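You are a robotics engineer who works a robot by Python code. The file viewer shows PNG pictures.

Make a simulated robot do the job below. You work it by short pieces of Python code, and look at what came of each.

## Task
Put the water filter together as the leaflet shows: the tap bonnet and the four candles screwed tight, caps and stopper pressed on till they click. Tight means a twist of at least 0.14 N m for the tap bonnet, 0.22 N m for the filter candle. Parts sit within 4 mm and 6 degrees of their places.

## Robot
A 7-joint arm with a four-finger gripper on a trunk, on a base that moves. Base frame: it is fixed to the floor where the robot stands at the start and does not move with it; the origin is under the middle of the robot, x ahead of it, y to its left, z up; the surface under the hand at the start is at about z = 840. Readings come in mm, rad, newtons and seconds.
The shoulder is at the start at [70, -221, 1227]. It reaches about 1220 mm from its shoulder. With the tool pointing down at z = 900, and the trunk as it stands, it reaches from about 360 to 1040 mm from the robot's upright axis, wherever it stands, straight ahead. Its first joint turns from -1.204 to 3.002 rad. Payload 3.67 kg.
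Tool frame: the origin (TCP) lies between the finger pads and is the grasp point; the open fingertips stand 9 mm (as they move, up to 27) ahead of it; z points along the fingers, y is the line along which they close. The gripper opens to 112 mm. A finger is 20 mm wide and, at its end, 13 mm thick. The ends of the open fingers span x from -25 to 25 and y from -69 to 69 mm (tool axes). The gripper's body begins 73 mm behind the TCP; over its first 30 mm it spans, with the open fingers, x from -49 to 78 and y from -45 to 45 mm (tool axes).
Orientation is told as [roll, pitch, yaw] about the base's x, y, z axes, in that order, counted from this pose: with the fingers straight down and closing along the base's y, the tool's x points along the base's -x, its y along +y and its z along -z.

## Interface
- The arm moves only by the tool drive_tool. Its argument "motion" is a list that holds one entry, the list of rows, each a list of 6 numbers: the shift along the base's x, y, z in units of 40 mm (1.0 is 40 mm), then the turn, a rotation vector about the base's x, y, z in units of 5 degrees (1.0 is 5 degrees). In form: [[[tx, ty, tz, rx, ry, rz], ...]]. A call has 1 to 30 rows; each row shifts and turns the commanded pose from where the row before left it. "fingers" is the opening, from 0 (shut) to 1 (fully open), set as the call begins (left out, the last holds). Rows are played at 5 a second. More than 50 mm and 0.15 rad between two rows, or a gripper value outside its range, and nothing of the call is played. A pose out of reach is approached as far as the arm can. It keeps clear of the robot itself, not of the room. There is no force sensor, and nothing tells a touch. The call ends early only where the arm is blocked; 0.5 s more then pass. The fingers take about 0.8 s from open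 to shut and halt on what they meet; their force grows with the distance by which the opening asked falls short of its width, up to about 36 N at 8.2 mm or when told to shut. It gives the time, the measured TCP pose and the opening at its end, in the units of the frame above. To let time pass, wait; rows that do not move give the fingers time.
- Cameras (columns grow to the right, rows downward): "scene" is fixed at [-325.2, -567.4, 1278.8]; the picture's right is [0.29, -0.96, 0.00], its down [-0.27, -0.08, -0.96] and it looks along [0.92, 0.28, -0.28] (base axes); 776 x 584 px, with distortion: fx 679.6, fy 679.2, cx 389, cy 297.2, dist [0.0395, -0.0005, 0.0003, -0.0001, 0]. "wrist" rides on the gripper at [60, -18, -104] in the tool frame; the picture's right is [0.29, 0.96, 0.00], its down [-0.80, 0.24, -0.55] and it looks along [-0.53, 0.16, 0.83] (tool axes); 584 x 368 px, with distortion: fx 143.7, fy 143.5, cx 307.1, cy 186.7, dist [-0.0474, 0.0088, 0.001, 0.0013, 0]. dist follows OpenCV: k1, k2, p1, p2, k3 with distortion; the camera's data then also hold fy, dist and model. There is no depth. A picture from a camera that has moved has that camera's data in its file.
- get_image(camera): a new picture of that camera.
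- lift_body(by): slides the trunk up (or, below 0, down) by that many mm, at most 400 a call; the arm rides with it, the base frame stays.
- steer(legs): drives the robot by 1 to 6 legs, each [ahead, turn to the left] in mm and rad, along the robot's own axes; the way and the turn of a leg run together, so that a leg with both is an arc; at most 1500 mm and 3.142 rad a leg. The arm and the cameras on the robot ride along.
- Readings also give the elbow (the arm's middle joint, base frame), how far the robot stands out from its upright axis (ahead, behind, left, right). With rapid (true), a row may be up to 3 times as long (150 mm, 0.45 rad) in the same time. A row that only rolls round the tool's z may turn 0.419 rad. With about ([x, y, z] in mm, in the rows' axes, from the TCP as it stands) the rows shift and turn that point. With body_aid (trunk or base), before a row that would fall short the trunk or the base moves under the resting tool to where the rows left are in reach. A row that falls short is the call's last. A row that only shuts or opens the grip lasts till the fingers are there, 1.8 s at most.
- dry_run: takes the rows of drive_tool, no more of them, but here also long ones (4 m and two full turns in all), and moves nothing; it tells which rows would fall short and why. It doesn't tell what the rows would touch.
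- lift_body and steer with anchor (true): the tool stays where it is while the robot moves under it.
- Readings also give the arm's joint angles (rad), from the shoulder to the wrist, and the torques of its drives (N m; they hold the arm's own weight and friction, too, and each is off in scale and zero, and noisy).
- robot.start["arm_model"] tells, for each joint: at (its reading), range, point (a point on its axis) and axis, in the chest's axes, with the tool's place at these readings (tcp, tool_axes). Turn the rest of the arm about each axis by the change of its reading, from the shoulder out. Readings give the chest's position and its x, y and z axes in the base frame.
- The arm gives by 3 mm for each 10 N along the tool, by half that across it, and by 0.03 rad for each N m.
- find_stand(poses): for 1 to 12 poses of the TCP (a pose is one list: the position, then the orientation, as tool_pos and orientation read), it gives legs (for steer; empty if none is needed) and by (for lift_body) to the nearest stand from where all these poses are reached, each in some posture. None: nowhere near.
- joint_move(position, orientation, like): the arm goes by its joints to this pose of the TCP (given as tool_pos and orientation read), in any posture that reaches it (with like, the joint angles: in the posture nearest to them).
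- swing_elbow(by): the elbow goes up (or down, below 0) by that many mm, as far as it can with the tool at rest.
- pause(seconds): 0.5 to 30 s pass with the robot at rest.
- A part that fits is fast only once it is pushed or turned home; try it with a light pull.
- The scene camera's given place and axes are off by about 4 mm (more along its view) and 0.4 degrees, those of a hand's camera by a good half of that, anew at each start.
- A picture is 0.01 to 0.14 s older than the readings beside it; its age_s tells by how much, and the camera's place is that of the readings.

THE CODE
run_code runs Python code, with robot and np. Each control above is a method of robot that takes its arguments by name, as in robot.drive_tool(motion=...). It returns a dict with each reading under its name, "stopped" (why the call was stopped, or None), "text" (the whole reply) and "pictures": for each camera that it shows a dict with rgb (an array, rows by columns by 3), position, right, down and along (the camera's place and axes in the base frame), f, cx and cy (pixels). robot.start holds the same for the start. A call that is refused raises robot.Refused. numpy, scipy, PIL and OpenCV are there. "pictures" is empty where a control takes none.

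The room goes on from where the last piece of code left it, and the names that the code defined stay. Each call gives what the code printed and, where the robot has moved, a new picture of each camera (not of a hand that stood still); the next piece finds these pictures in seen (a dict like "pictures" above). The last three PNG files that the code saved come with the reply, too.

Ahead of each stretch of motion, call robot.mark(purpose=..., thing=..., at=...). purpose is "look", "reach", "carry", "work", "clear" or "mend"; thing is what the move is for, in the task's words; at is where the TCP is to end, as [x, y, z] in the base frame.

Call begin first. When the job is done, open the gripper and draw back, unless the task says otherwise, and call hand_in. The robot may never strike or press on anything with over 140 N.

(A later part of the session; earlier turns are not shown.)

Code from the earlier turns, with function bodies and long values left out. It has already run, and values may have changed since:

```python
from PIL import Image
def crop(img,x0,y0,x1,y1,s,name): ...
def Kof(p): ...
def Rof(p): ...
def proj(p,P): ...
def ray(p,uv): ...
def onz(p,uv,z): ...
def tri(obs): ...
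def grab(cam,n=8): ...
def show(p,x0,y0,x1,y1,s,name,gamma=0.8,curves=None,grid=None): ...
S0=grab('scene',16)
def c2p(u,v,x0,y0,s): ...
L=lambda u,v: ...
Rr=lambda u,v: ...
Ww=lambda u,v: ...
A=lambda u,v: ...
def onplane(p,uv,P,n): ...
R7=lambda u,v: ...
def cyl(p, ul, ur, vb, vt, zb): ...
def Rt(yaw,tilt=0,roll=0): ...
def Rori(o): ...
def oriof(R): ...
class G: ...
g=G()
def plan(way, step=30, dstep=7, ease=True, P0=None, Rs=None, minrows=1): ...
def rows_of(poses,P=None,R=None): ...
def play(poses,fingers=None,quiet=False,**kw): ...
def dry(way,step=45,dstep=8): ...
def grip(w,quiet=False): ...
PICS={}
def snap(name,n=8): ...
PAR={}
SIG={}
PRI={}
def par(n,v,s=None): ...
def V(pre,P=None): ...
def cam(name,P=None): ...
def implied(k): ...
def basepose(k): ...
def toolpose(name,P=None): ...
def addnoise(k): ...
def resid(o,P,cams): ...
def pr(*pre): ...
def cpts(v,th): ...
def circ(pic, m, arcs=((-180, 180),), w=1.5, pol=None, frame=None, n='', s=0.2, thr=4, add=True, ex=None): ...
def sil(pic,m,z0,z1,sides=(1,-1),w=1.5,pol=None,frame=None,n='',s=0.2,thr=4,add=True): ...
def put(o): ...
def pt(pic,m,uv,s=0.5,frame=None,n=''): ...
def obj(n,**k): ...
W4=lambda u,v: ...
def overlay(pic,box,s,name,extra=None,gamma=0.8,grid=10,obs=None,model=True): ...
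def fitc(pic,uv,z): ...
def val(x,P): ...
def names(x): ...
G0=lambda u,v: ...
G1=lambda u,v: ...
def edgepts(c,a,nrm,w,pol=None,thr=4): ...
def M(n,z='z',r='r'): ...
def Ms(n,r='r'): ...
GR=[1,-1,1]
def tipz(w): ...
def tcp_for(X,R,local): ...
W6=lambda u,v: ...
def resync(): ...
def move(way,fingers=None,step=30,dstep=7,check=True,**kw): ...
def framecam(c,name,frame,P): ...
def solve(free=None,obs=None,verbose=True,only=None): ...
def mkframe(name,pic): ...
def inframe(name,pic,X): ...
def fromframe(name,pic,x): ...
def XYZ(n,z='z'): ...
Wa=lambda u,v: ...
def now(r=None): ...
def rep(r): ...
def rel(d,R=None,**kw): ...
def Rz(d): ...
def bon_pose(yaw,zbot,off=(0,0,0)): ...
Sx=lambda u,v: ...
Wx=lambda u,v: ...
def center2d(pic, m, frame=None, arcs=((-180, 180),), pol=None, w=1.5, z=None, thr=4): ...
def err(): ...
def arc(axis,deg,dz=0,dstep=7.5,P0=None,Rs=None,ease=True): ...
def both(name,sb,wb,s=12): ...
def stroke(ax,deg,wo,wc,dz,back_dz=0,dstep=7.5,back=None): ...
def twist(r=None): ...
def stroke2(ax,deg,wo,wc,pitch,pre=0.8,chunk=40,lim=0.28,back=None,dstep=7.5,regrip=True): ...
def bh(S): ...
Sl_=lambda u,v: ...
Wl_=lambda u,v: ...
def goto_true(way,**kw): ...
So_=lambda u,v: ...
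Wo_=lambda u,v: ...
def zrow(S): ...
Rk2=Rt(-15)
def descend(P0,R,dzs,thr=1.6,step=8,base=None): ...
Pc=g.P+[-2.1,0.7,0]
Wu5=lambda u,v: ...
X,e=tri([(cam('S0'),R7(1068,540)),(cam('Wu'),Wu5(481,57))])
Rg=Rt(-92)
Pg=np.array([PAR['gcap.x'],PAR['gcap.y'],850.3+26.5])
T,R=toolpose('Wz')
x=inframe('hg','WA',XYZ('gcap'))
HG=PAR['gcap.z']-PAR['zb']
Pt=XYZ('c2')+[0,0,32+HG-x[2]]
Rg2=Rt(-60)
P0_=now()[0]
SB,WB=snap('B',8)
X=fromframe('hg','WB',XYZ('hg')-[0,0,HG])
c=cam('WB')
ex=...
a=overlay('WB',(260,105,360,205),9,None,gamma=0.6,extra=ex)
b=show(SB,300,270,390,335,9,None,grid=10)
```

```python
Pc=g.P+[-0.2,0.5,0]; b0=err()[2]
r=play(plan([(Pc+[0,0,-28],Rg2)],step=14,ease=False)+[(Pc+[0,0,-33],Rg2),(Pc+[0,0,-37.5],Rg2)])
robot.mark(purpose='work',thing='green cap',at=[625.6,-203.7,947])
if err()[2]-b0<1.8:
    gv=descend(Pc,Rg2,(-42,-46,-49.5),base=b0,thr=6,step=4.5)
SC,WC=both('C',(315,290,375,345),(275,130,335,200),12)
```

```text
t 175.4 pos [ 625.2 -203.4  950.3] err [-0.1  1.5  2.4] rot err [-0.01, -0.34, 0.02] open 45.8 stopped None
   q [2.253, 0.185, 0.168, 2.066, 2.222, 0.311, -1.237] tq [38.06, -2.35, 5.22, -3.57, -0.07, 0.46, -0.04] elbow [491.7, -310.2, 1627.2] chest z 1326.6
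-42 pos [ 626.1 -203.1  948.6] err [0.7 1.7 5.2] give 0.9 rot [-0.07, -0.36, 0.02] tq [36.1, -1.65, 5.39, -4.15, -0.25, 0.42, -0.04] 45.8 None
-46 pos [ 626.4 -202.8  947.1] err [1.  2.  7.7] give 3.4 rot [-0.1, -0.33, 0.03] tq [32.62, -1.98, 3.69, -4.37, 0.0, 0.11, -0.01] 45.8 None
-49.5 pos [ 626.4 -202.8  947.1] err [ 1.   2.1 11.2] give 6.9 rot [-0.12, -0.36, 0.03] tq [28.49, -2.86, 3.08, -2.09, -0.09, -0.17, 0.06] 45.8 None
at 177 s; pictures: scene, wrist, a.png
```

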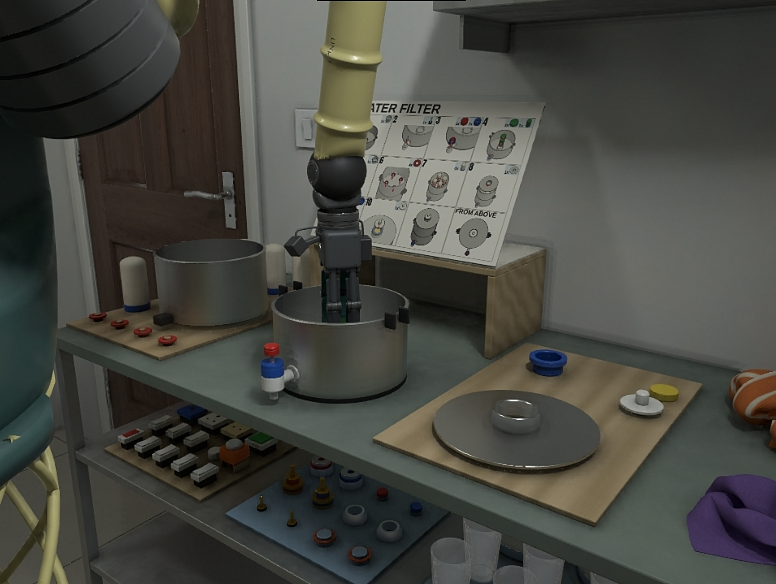

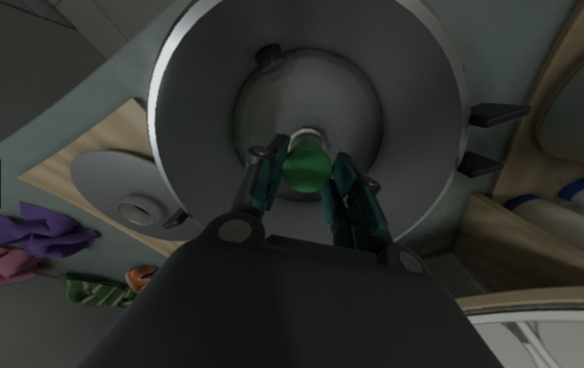

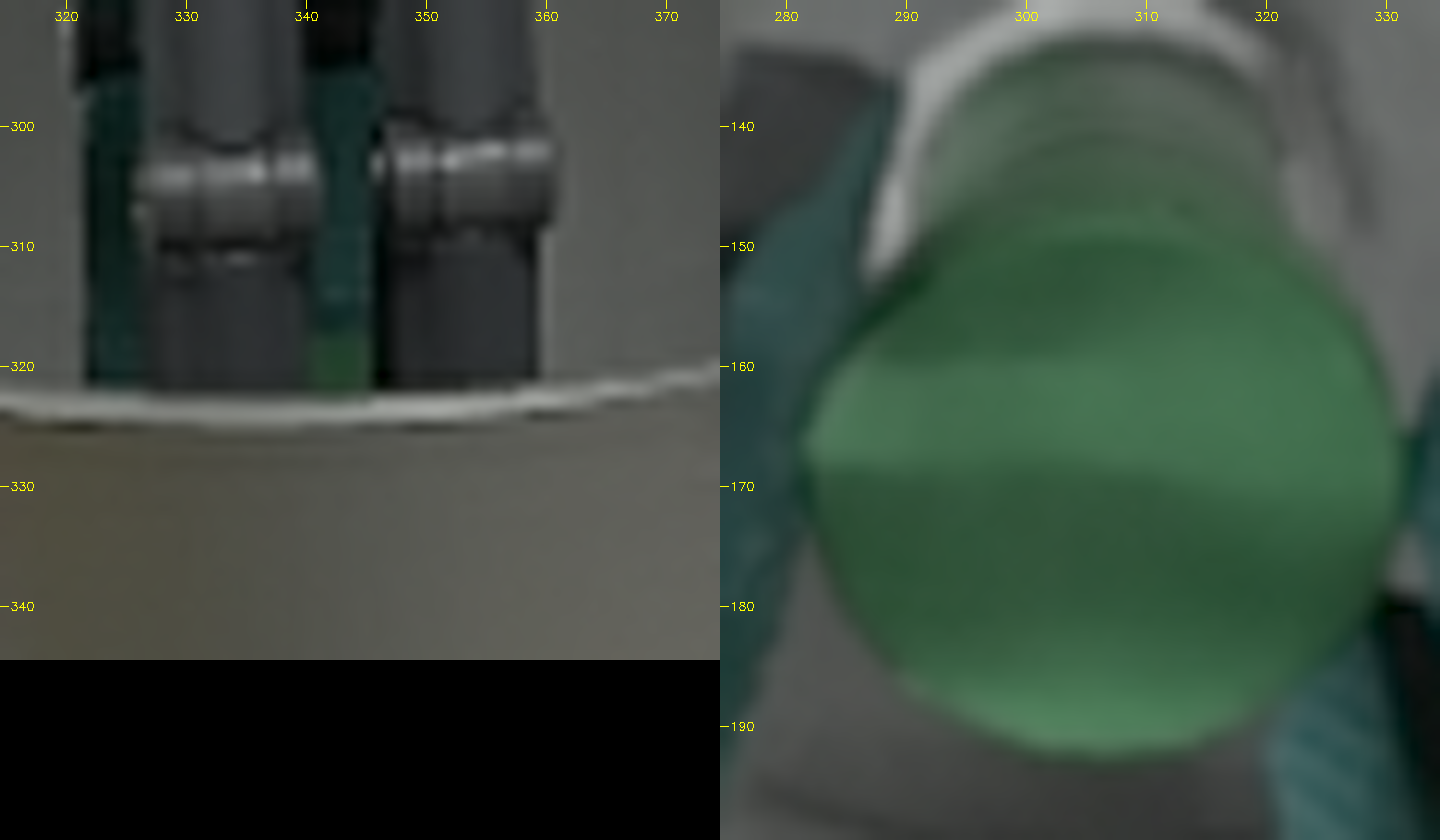

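```python
r=move([(Pc+[0,0,-41.3+6],Rg2)],step=7)
SD_,WD=snap('D',6)
a=show(WC,280,122,335,175,14,None,gamma=0.6,grid=10); b=show(WD,280,122,335,175,14,None,gamma=0.6,grid=10); Image.fromarray(np.hstack([a,b])).save('a.png')
for W in (WC,WD): print(np.round(W['rgb'][128:150,303:311].mean((1,2))).astype(int))
```

```text
t 178.1 pos [ 625.9 -203.   952.7] err [0.6 1.8 2.6] rot err [0.03, -0.18, -0.02] open 45.8 stopped None
   q [2.257, 0.188, 0.169, 2.068, 2.224, 0.316, -1.237] tq [39.07, -2.11, 5.44, -3.35, 0.1, 0.54, -0.01] elbow [490.2, -311.3, 1625.7] chest z 1326.8
[ 61 107 112 102  73  40  29  35  40  41  40  38  38  34  34  35  34  33  32  33  37  34]
[112 122 105  64  34  34  40  42  43  42  40  38  37  32  33  34  33  32  31  34  37  34]
at 178 s; pictures: scene, wrist, a.png
```

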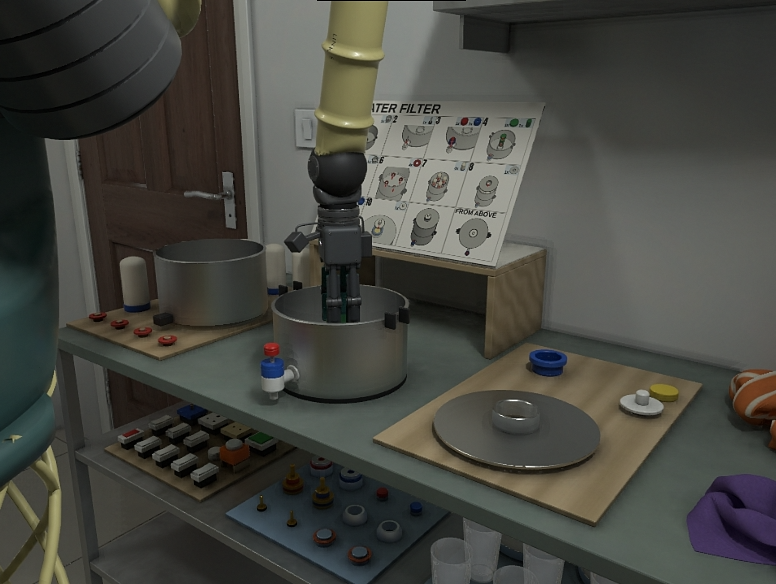

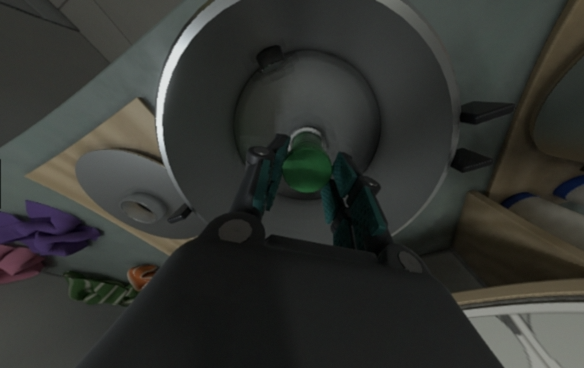

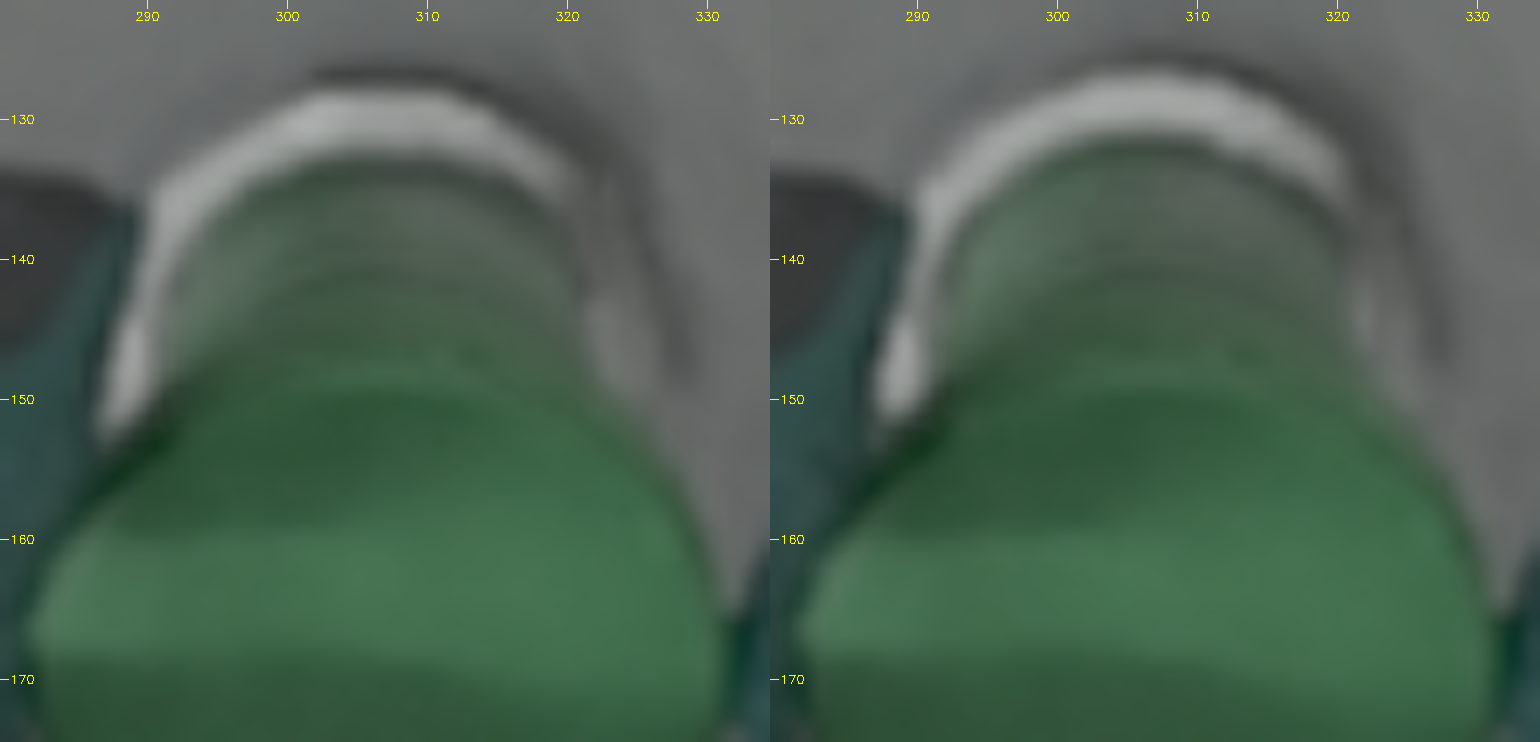

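```python
r=move([(Pc+[0,0,-42.5],Rg2)],step=7)
robot.mark(purpose='clear',thing='green cap',at=[626,-200,1050])
r=grip(60,quiet=True)
P0_=now()[0]
r=goto_true([(P0_+[0,0,40],Rg2),(P0_+[0,10,110],Rg2)],step=30)
SE,WE=snap('E',10); addnoise('E')
show(WE,200,0,584,300,4,'w.png',gamma=0.7,grid=20); show(SE,55,225,320,370,6,'a.png',grid=10,gamma=0.7)
```

```text
t 178.8 pos [ 626.  -202.8  947. ] err [0.6 2.  4.1] rot err [0.03, -0.34, 0.05] open 45.8 stopped None
   q [2.25, 0.176, 0.161, 2.063, 2.236, 0.302, -1.246] tq [38.39, -2.11, 5.28, -3.56, -0.04, 0.48, 0.08] elbow [492.4, -308.6, 1619.7] chest z 1327.5
t 181.5 pos [ 626.1 -194.  1056.1] err [0.8 0.9 3.2] rot err [-0.0, -0.3, 0.05] open 59.9 stopped None
   q [2.433, 0.272, 0.246, 2.112, 2.302, 0.503, -1.307] tq [34.98, -4.26, 6.23, -7.38, -0.17, 0.44, 0.04] elbow [424.1, -353.1, 1685.2] chest z 1327.5
at 182 s; pictures: scene, wrist, w.png, a.png
```

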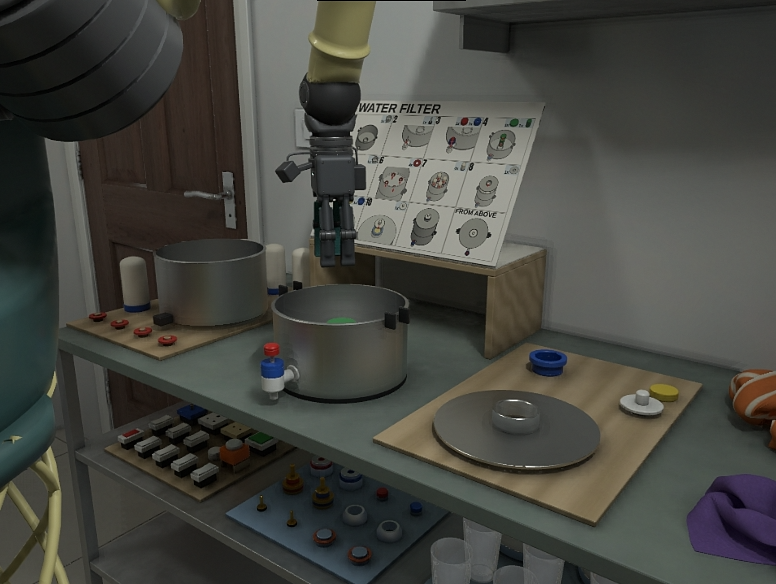

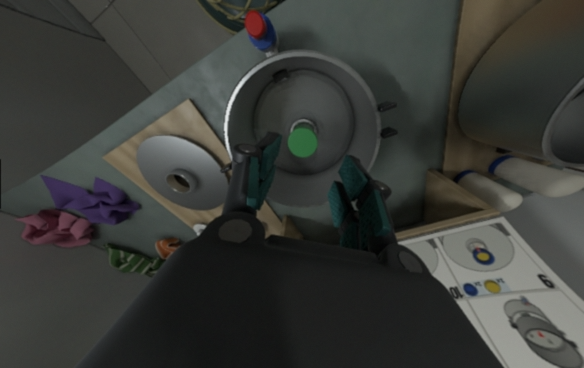

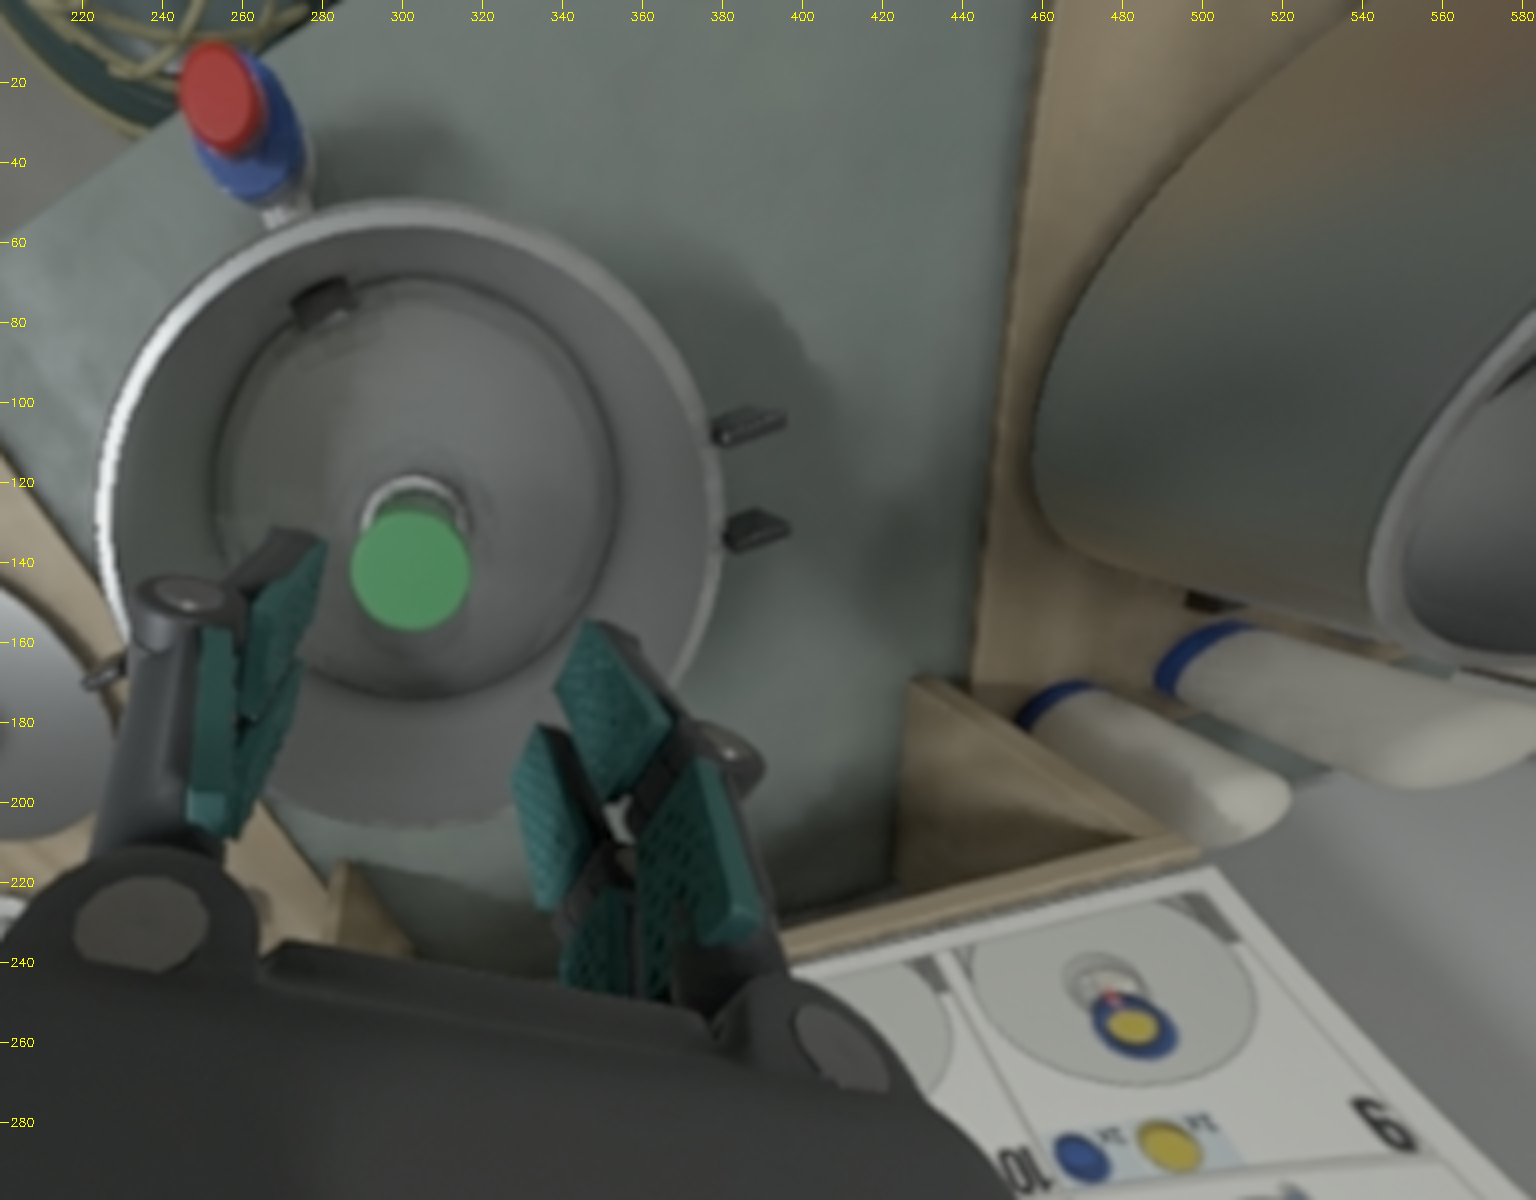

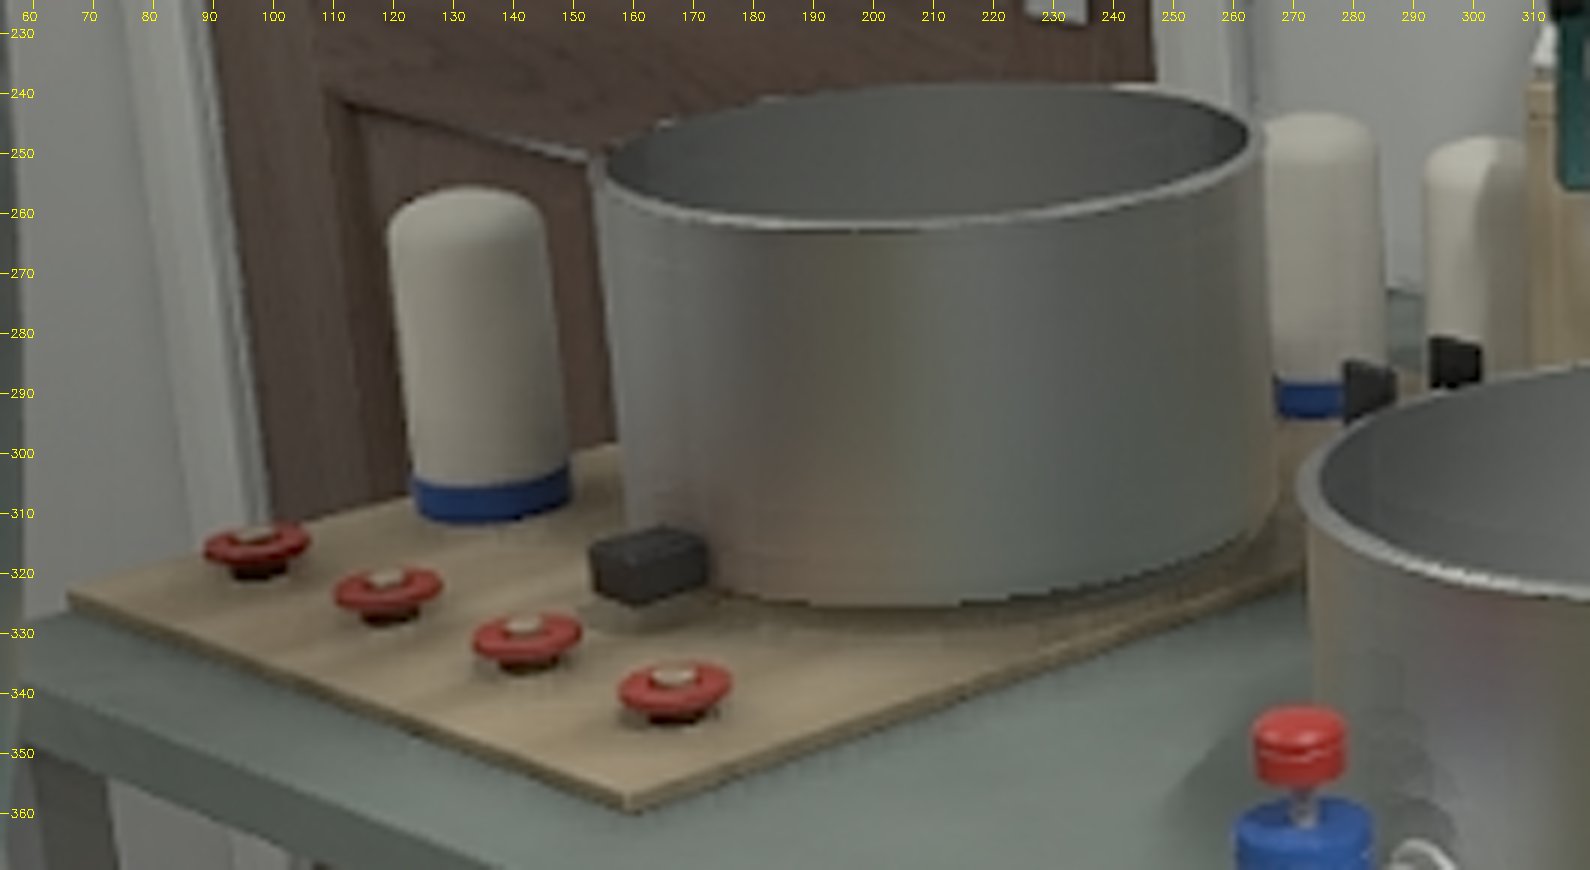

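```python
SE_=lambda u,v:c2p(u,v,55,225,6); WE_=lambda u,v:c2p(u,v,200,0,4)
rimS=[SE_(597,170),SE_(860,229),SE_(1258,135),SE_(1000,84),SE_(690,216),SE_(1150,196),SE_(1150,88)]
botS=[SE_(720,590),SE_(900,606),SE_(1100,586),SE_(1240,535)]
botW=[WE_(1033,450),WE_(1060,535),WE_(1080,270),WE_(1200,125),WE_(1340,0)]
for z in (965,970,975,980,985): print('rim',z,fitc('SE',rimS,z))
for z in (847,852,857,862): print('bot',z,fitc('SE',botS,z),fitc('WE',botW,z))
a=show(PICS['Wy'],400,70,584,300,5,None,gamma=0.7,grid=20); b=show(PICS['Wl'],400,60,584,290,5,None,gamma=0.7,grid=20); Image.fromarray(np.hstack([a,b])).save('a.png')
a=show(PICS['Wy'],185,100,235,165,12,None,gamma=0.7,grid=10); b=show(PICS['WB'],410,90,470,155,12,None,gamma=0.7,grid=10); Image.fromarray(np.hstack([a,b])).save('b.png')
```

```text
rim 965 [882.2 177.4 111.1]
rim 970 [863.  165.6 109.3]
rim 975 [843.8 153.7 107.6]
rim 980 [824.6 141.9 105.8]
rim 985 [805.3 130.1 104. ]
bot 847 [852.1 158.4 105.3] [828.4 156.1 109.5]
bot 852 [838.5 150.  104. ] [824.4 151.2 107.7]
bot 857 [824.9 141.6 102.8] [820.4 146.3 106. ]
bot 862 [811.2 133.2 101.6] [816.4 141.3 104.2]
at 182 s; pictures: a.png, b.png
```

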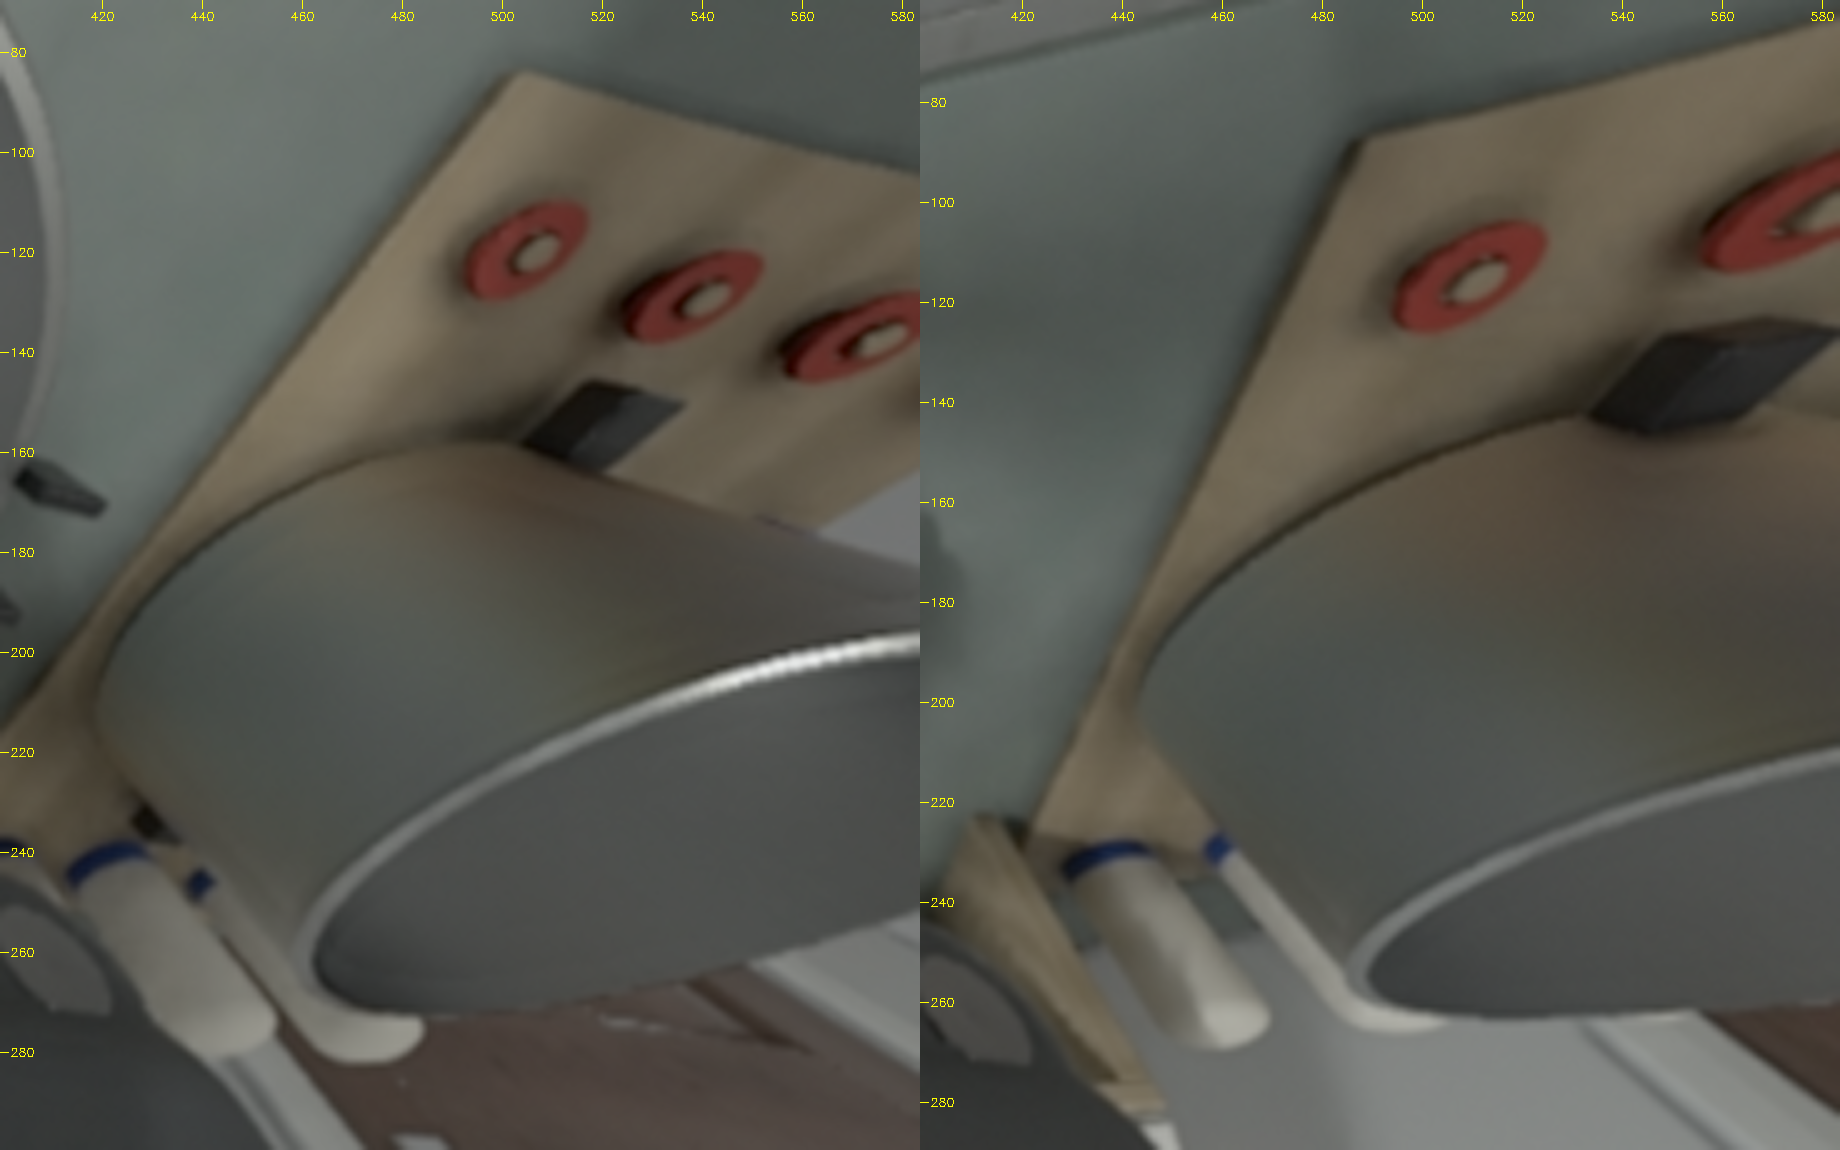

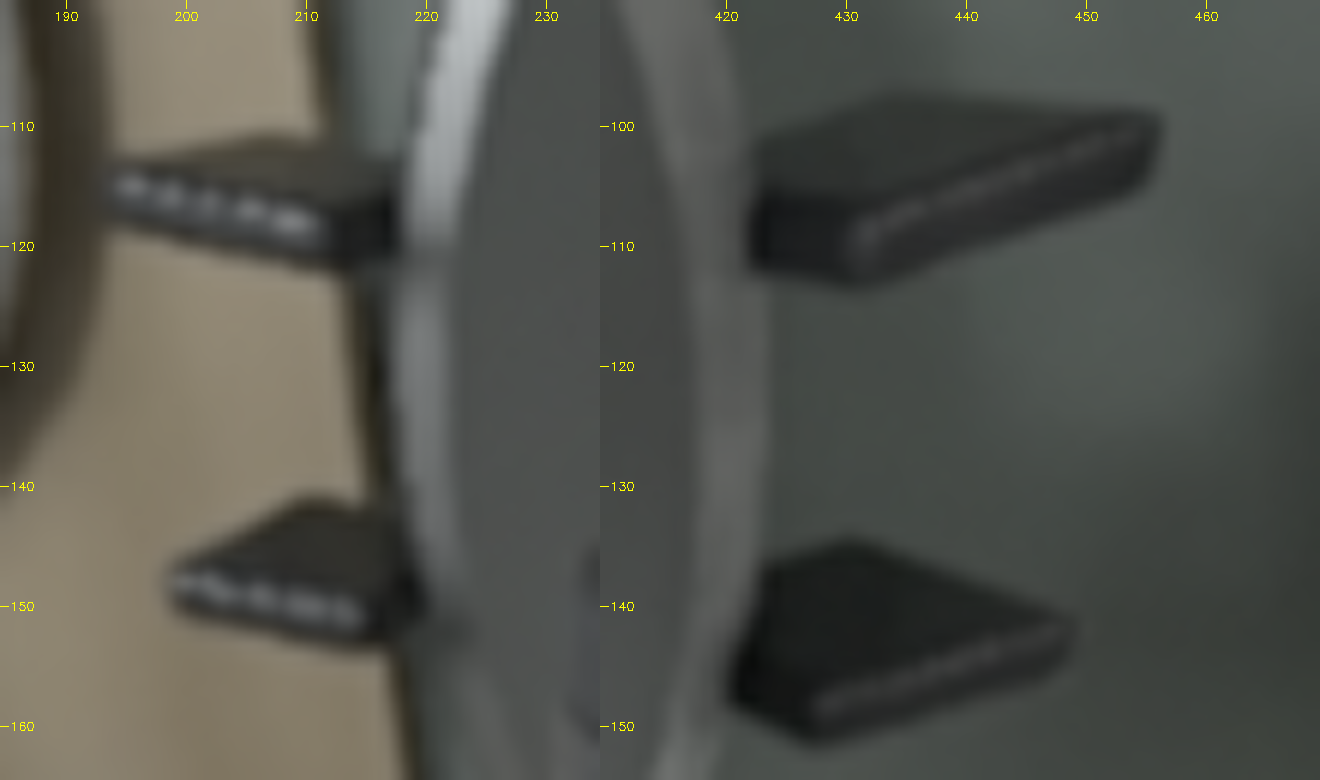

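```python
obj('up',x=821,y=142,z=981,r=104.8,zb=858,rw=105.6)
for it in range(2):
    circ('SE',M('up'),[(-80,80)],pol='ridge',w=2,s=0.3); circ('SE',['up.x','up.y','up.zb','pot.rw'],[(-35,60)],pol=-1,w=2,s=0.4,n='upb'); sil('SE',['up.x','up.y','pot.rw'],900,965,sides=(-1,),w=2,pol=-1,n='ups')
    circ('Wy',M('up'),[(-20,70)],pol='ridge',w=3,s=0.5); circ('Wl',M('up'),[(-10,60)],pol='ridge',w=3,s=0.5)
    for p in('Wy','Wl','WE'): circ(p,['up.x','up.y','up.zb','pot.rw'],[(-15,45)],pol=-1,w=3,s=0.5,n='upb')
    circ('WE',['p2.x','p2.y','pot.zi','pot.ri'],[(-100,-20),(20,100)],pol=1,w=3,n='p2i',s=0.6)
    solve(verbose=it==1,only=['E','y','l'])
pr('up','p2','pot')
Wy12=lambda u,v:c2p(u,v,185,100,12); WB12=lambda u,v:c2p(u-600,v,410,90,12); S8c=lambda u,v:c2p(u,v,260,270,8); Ww3=lambda u,v:c2p(u,v,110,0,3)
p2=np.array([PAR['p2.x'],PAR['p2.y'],0])
def pol_(X,c): d=np.array(X)-c; return round(float(np.hypot(d[0],d[1])),1),round(float(np.degrees(np.arctan2(d[1],d[0]))),1),round(float(X[2]),1)
FK=[]
for ob in ([('Wy',Wy12(215,218)),('Ww',Ww3(92,284)),('SE',(390.3,312.2))],[('Wy',Wy12(265,610)),('Ww',Ww3(125,442)),('SE',(403.8,306.8))],[('WB',WB12(1005,203)),('WE',WE_(752,431)),('SE',SE_(1368,366))],[('WB',WB12(945,680)),('WE',WE_(757,537)),('SE',SE_(1456,341))]):
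    X,e=tri([(cam(p),uv) for p,uv in ob]); FK.append(X); print(X,e,pol_(X,p2))
FK=np.array(FK); d=(FK[2]+FK[3]-FK[0]-FK[1])/2; print('fork axis',np.degrees(np.arctan2(d[1],d[0])),np.linalg.norm(FK[0]-FK[1]),np.linalg.norm(FK[2]-FK[3]),FK.mean(0))
show(SE,378,300,416,335,22,'a.png',grid=5); show(SE,146,306,180,330,26,'b.png',grid=5)
```

```text
Sl:pin2 0.13; Wl:pin2 0.26; Sl:pinsil 0.08; Sl:bsil 0.18; Sl:tsil 0.30; Sl:t2.r 0.13; Wl:t2.r 0.38; Wl:pinsil 0.40; Sl:pot.rf 0.17; Wl:pot.rf 0.75; Wy:c2 0.64; Wy:p2i 0.40; SE:up.r 0.17; SE:upb 0.30; SE:ups 0.14; Wy:up.r 0.34; Wl:up.r 0.29; Wy:upb 0.14; Wl:upb 0.15; WE:upb 0.24; WE:p2i 0.14
up.x=828.05±1.18  up.y=146.04±0.99  up.z=978.87±0.77  up.r=102.89±1.15  up.zb=857.09±0.95  up.rw=105.60±0.00
p2.x=626.45±0.32  p2.y=-203.41±0.25
pot.x=627.19±0.31  pot.y=-203.68±0.23  pot.z=962.15±0.40  pot.r=104.65±0.26  pot.rw=105.94±0.16  pot.rf=105.54±0.30  pot.zf=840.00±0.43  pot.ro=106.50±0.00  pot.ri=101.90±0.58  pot.zi=963.65±0.97
[ 567.3 -302.9  973.2] [0.33, 0.63, 0.83] (115.8, -120.7, 973.2)
[ 598.  -314.8  973. ] [0.48, 0.87, 0.82] (115.0, -104.3, 973.0)
[654.5 -92.  972.4] [0.57, 0.56, 0.22] (114.9, 75.9, 972.4)
[ 683.6 -104.9  973. ] [0.9, 0.62, 0.34] (113.9, 59.8, 973.0)
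fork axis 67.67676536482642 32.98858149186786 31.914976605532196 [ 625.9 -203.7  972.9]
at 182 s; pictures: a.png, b.png
```

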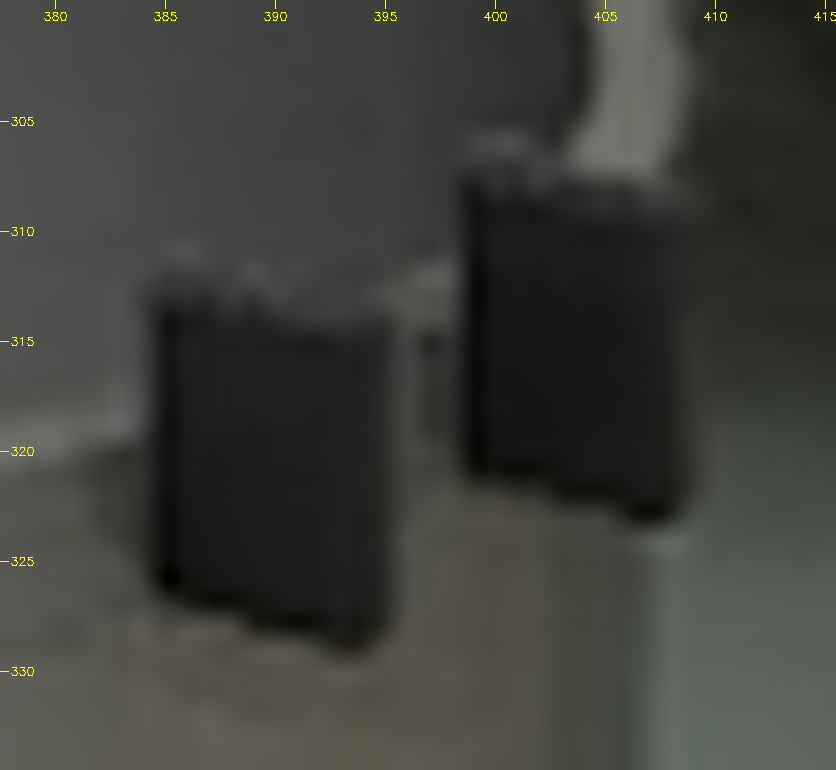

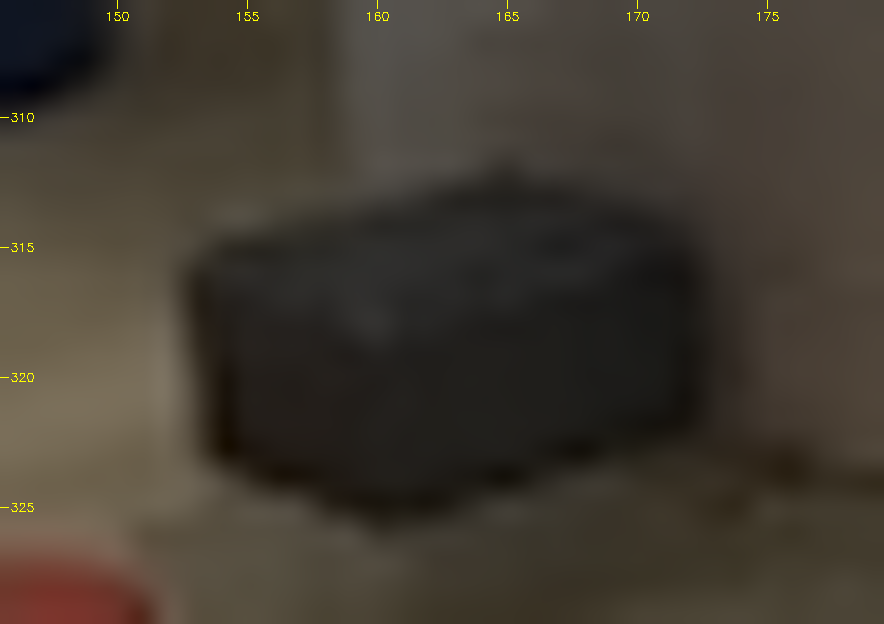

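```python
upc=np.array([PAR['up.x'],PAR['up.y'],0])
for z in (869,871,873): 
    X=onz(cam('SE'),[(152.6,315.5),(160.2,317.6),(172.2,314.8)],z); print(z,[pol_(x,upc) for x in X],np.linalg.norm(X[0]-X[1]))
def az(a): return np.array([np.cos(np.radians(a)),np.sin(np.radians(a)),0])
al_=186; Ru=Rt(al_+90-360); Pu=upc+102.6*az(al_)+[0,0,979-46+25.5]
Pd=p2+102.6*az(al_+88)+[0,0,Pu[2]+106]
dry([(Pu+[0,0,90],Ru),(Pu,Ru),(Pu+[0,0,150],Ru),((Pu+Pd)/2+[-60,0,100],Rt(-40)),(Pd+[0,0,40],Rt(4)),(Pd,Rt(4))])
robot.mark(purpose='reach',thing='upper chamber',at=list(map(float,Pu)))
r=goto_true([([690,20,1075],Rt(-76)),(Pu+[-2,-10,92],Ru),(Pu+[0,0,68],Ru)],fingers=34,step=35)
SF,WF=snap('F',10); addnoise('F')
show(WF,100,0,584,260,3,'w.png',gamma=0.7,grid=20)
```

```text
869 [(126.8, 147.8, 869.0), (123.0, 157.8, 869.0), (99.1, 159.4, 869.0)] 22.11290213311718
871 [(129.2, 150.4, 871.0), (126.4, 160.2, 871.0), (102.7, 162.3, 871.0)] 22.005450317036054
873 [(131.9, 152.9, 873.0), (130.0, 162.5, 873.0), (106.7, 165.1, 873.0)] 21.89799850095475
every row is in reach
t 184.9 pos [ 726.2  136.4 1024.7] err [1.  1.9 1.4] rot err [0.01, -0.24, 0.19] open 33.5 stopped None
   q [2.135, -0.098, 0.632, 1.599, 2.407, 0.752, -0.654] tq [43.71, 7.93, 8.79, -9.23, 0.08, 0.31, -0.21] elbow [521.7, -149.2, 1577.1] chest z 1327.9
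at 185 s; pictures: scene, wrist, w.png
```

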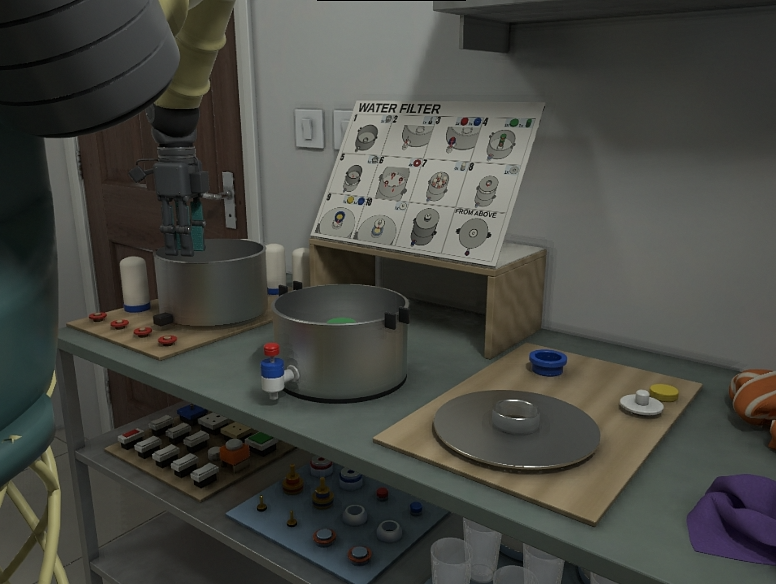

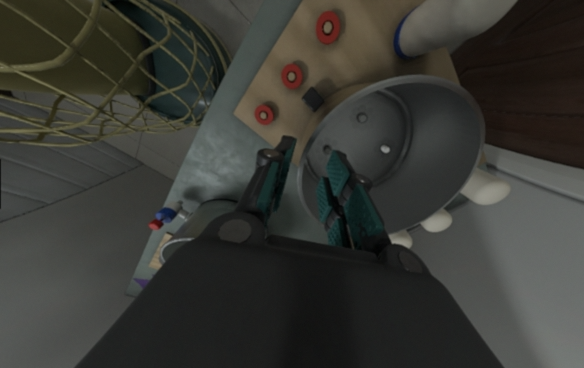

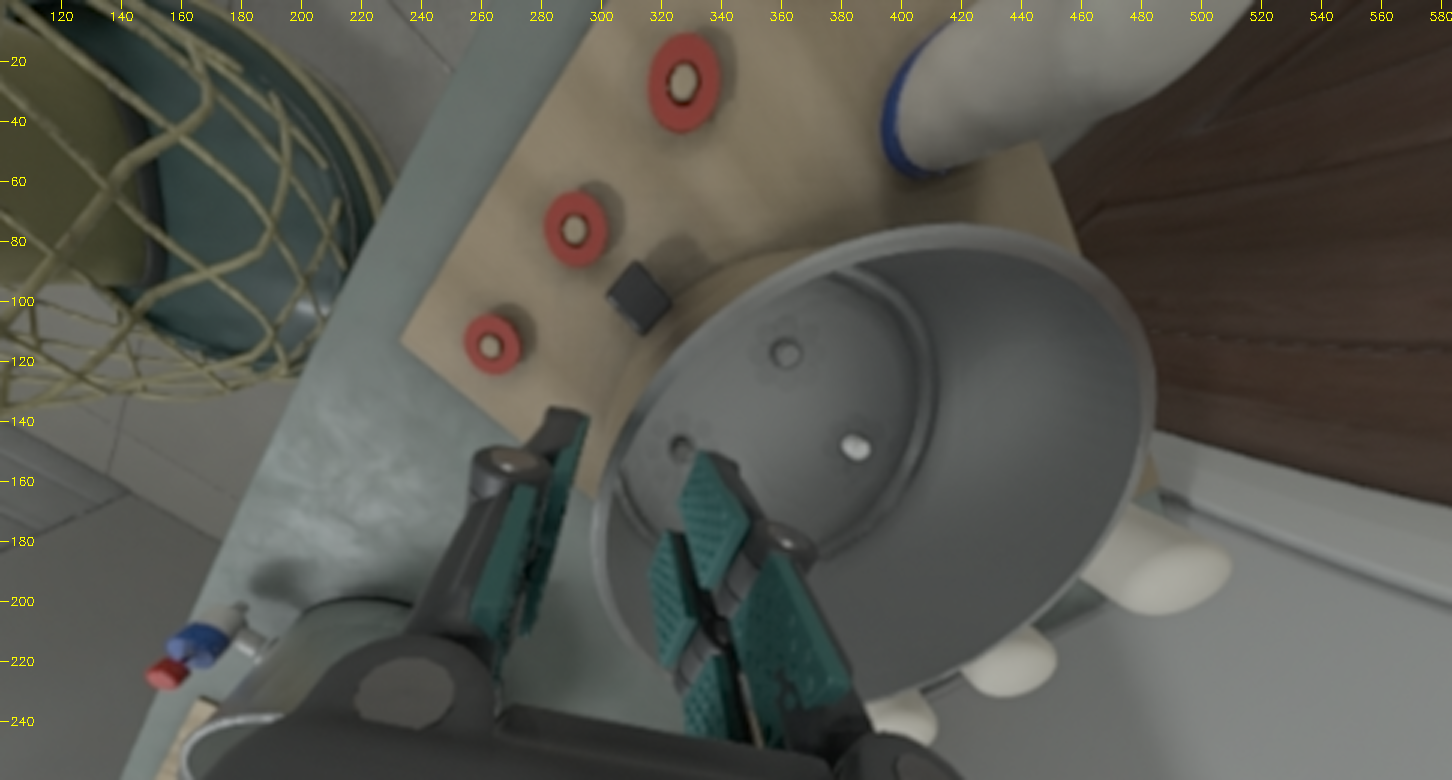

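```python
WF3=lambda u,v:c2p(u,v,100,0,3)
par('up.ri',101.9); par('up.zi',979.5)
for it in range(2):
    circ('WF',['up.x','up.y','up.zi','pot.ri'],[(-150,-10),(15,50),(150,200)],pol=1,w=3,s=0.5,n='upi'); solve(verbose=it==1,only='F')
pr('up','pot.ri')
overlay('WF',(240,0,500,240),5,'a.png',gamma=0.7); show(WF,295,80,400,165,14,'b.png',gamma=0.7,grid=10)
```

```text
WF:upi 0.64
up.x=826.89±0.69  up.y=145.72±0.55  up.z=979.27±0.67  up.r=102.95±1.12  up.zb=857.71±0.67  up.rw=105.60±0.00  up.ri=101.90±0.00  up.zi=980.02±1.08
pot.ri=102.45±0.48
at 185 s; pictures: a.png, b.png
```

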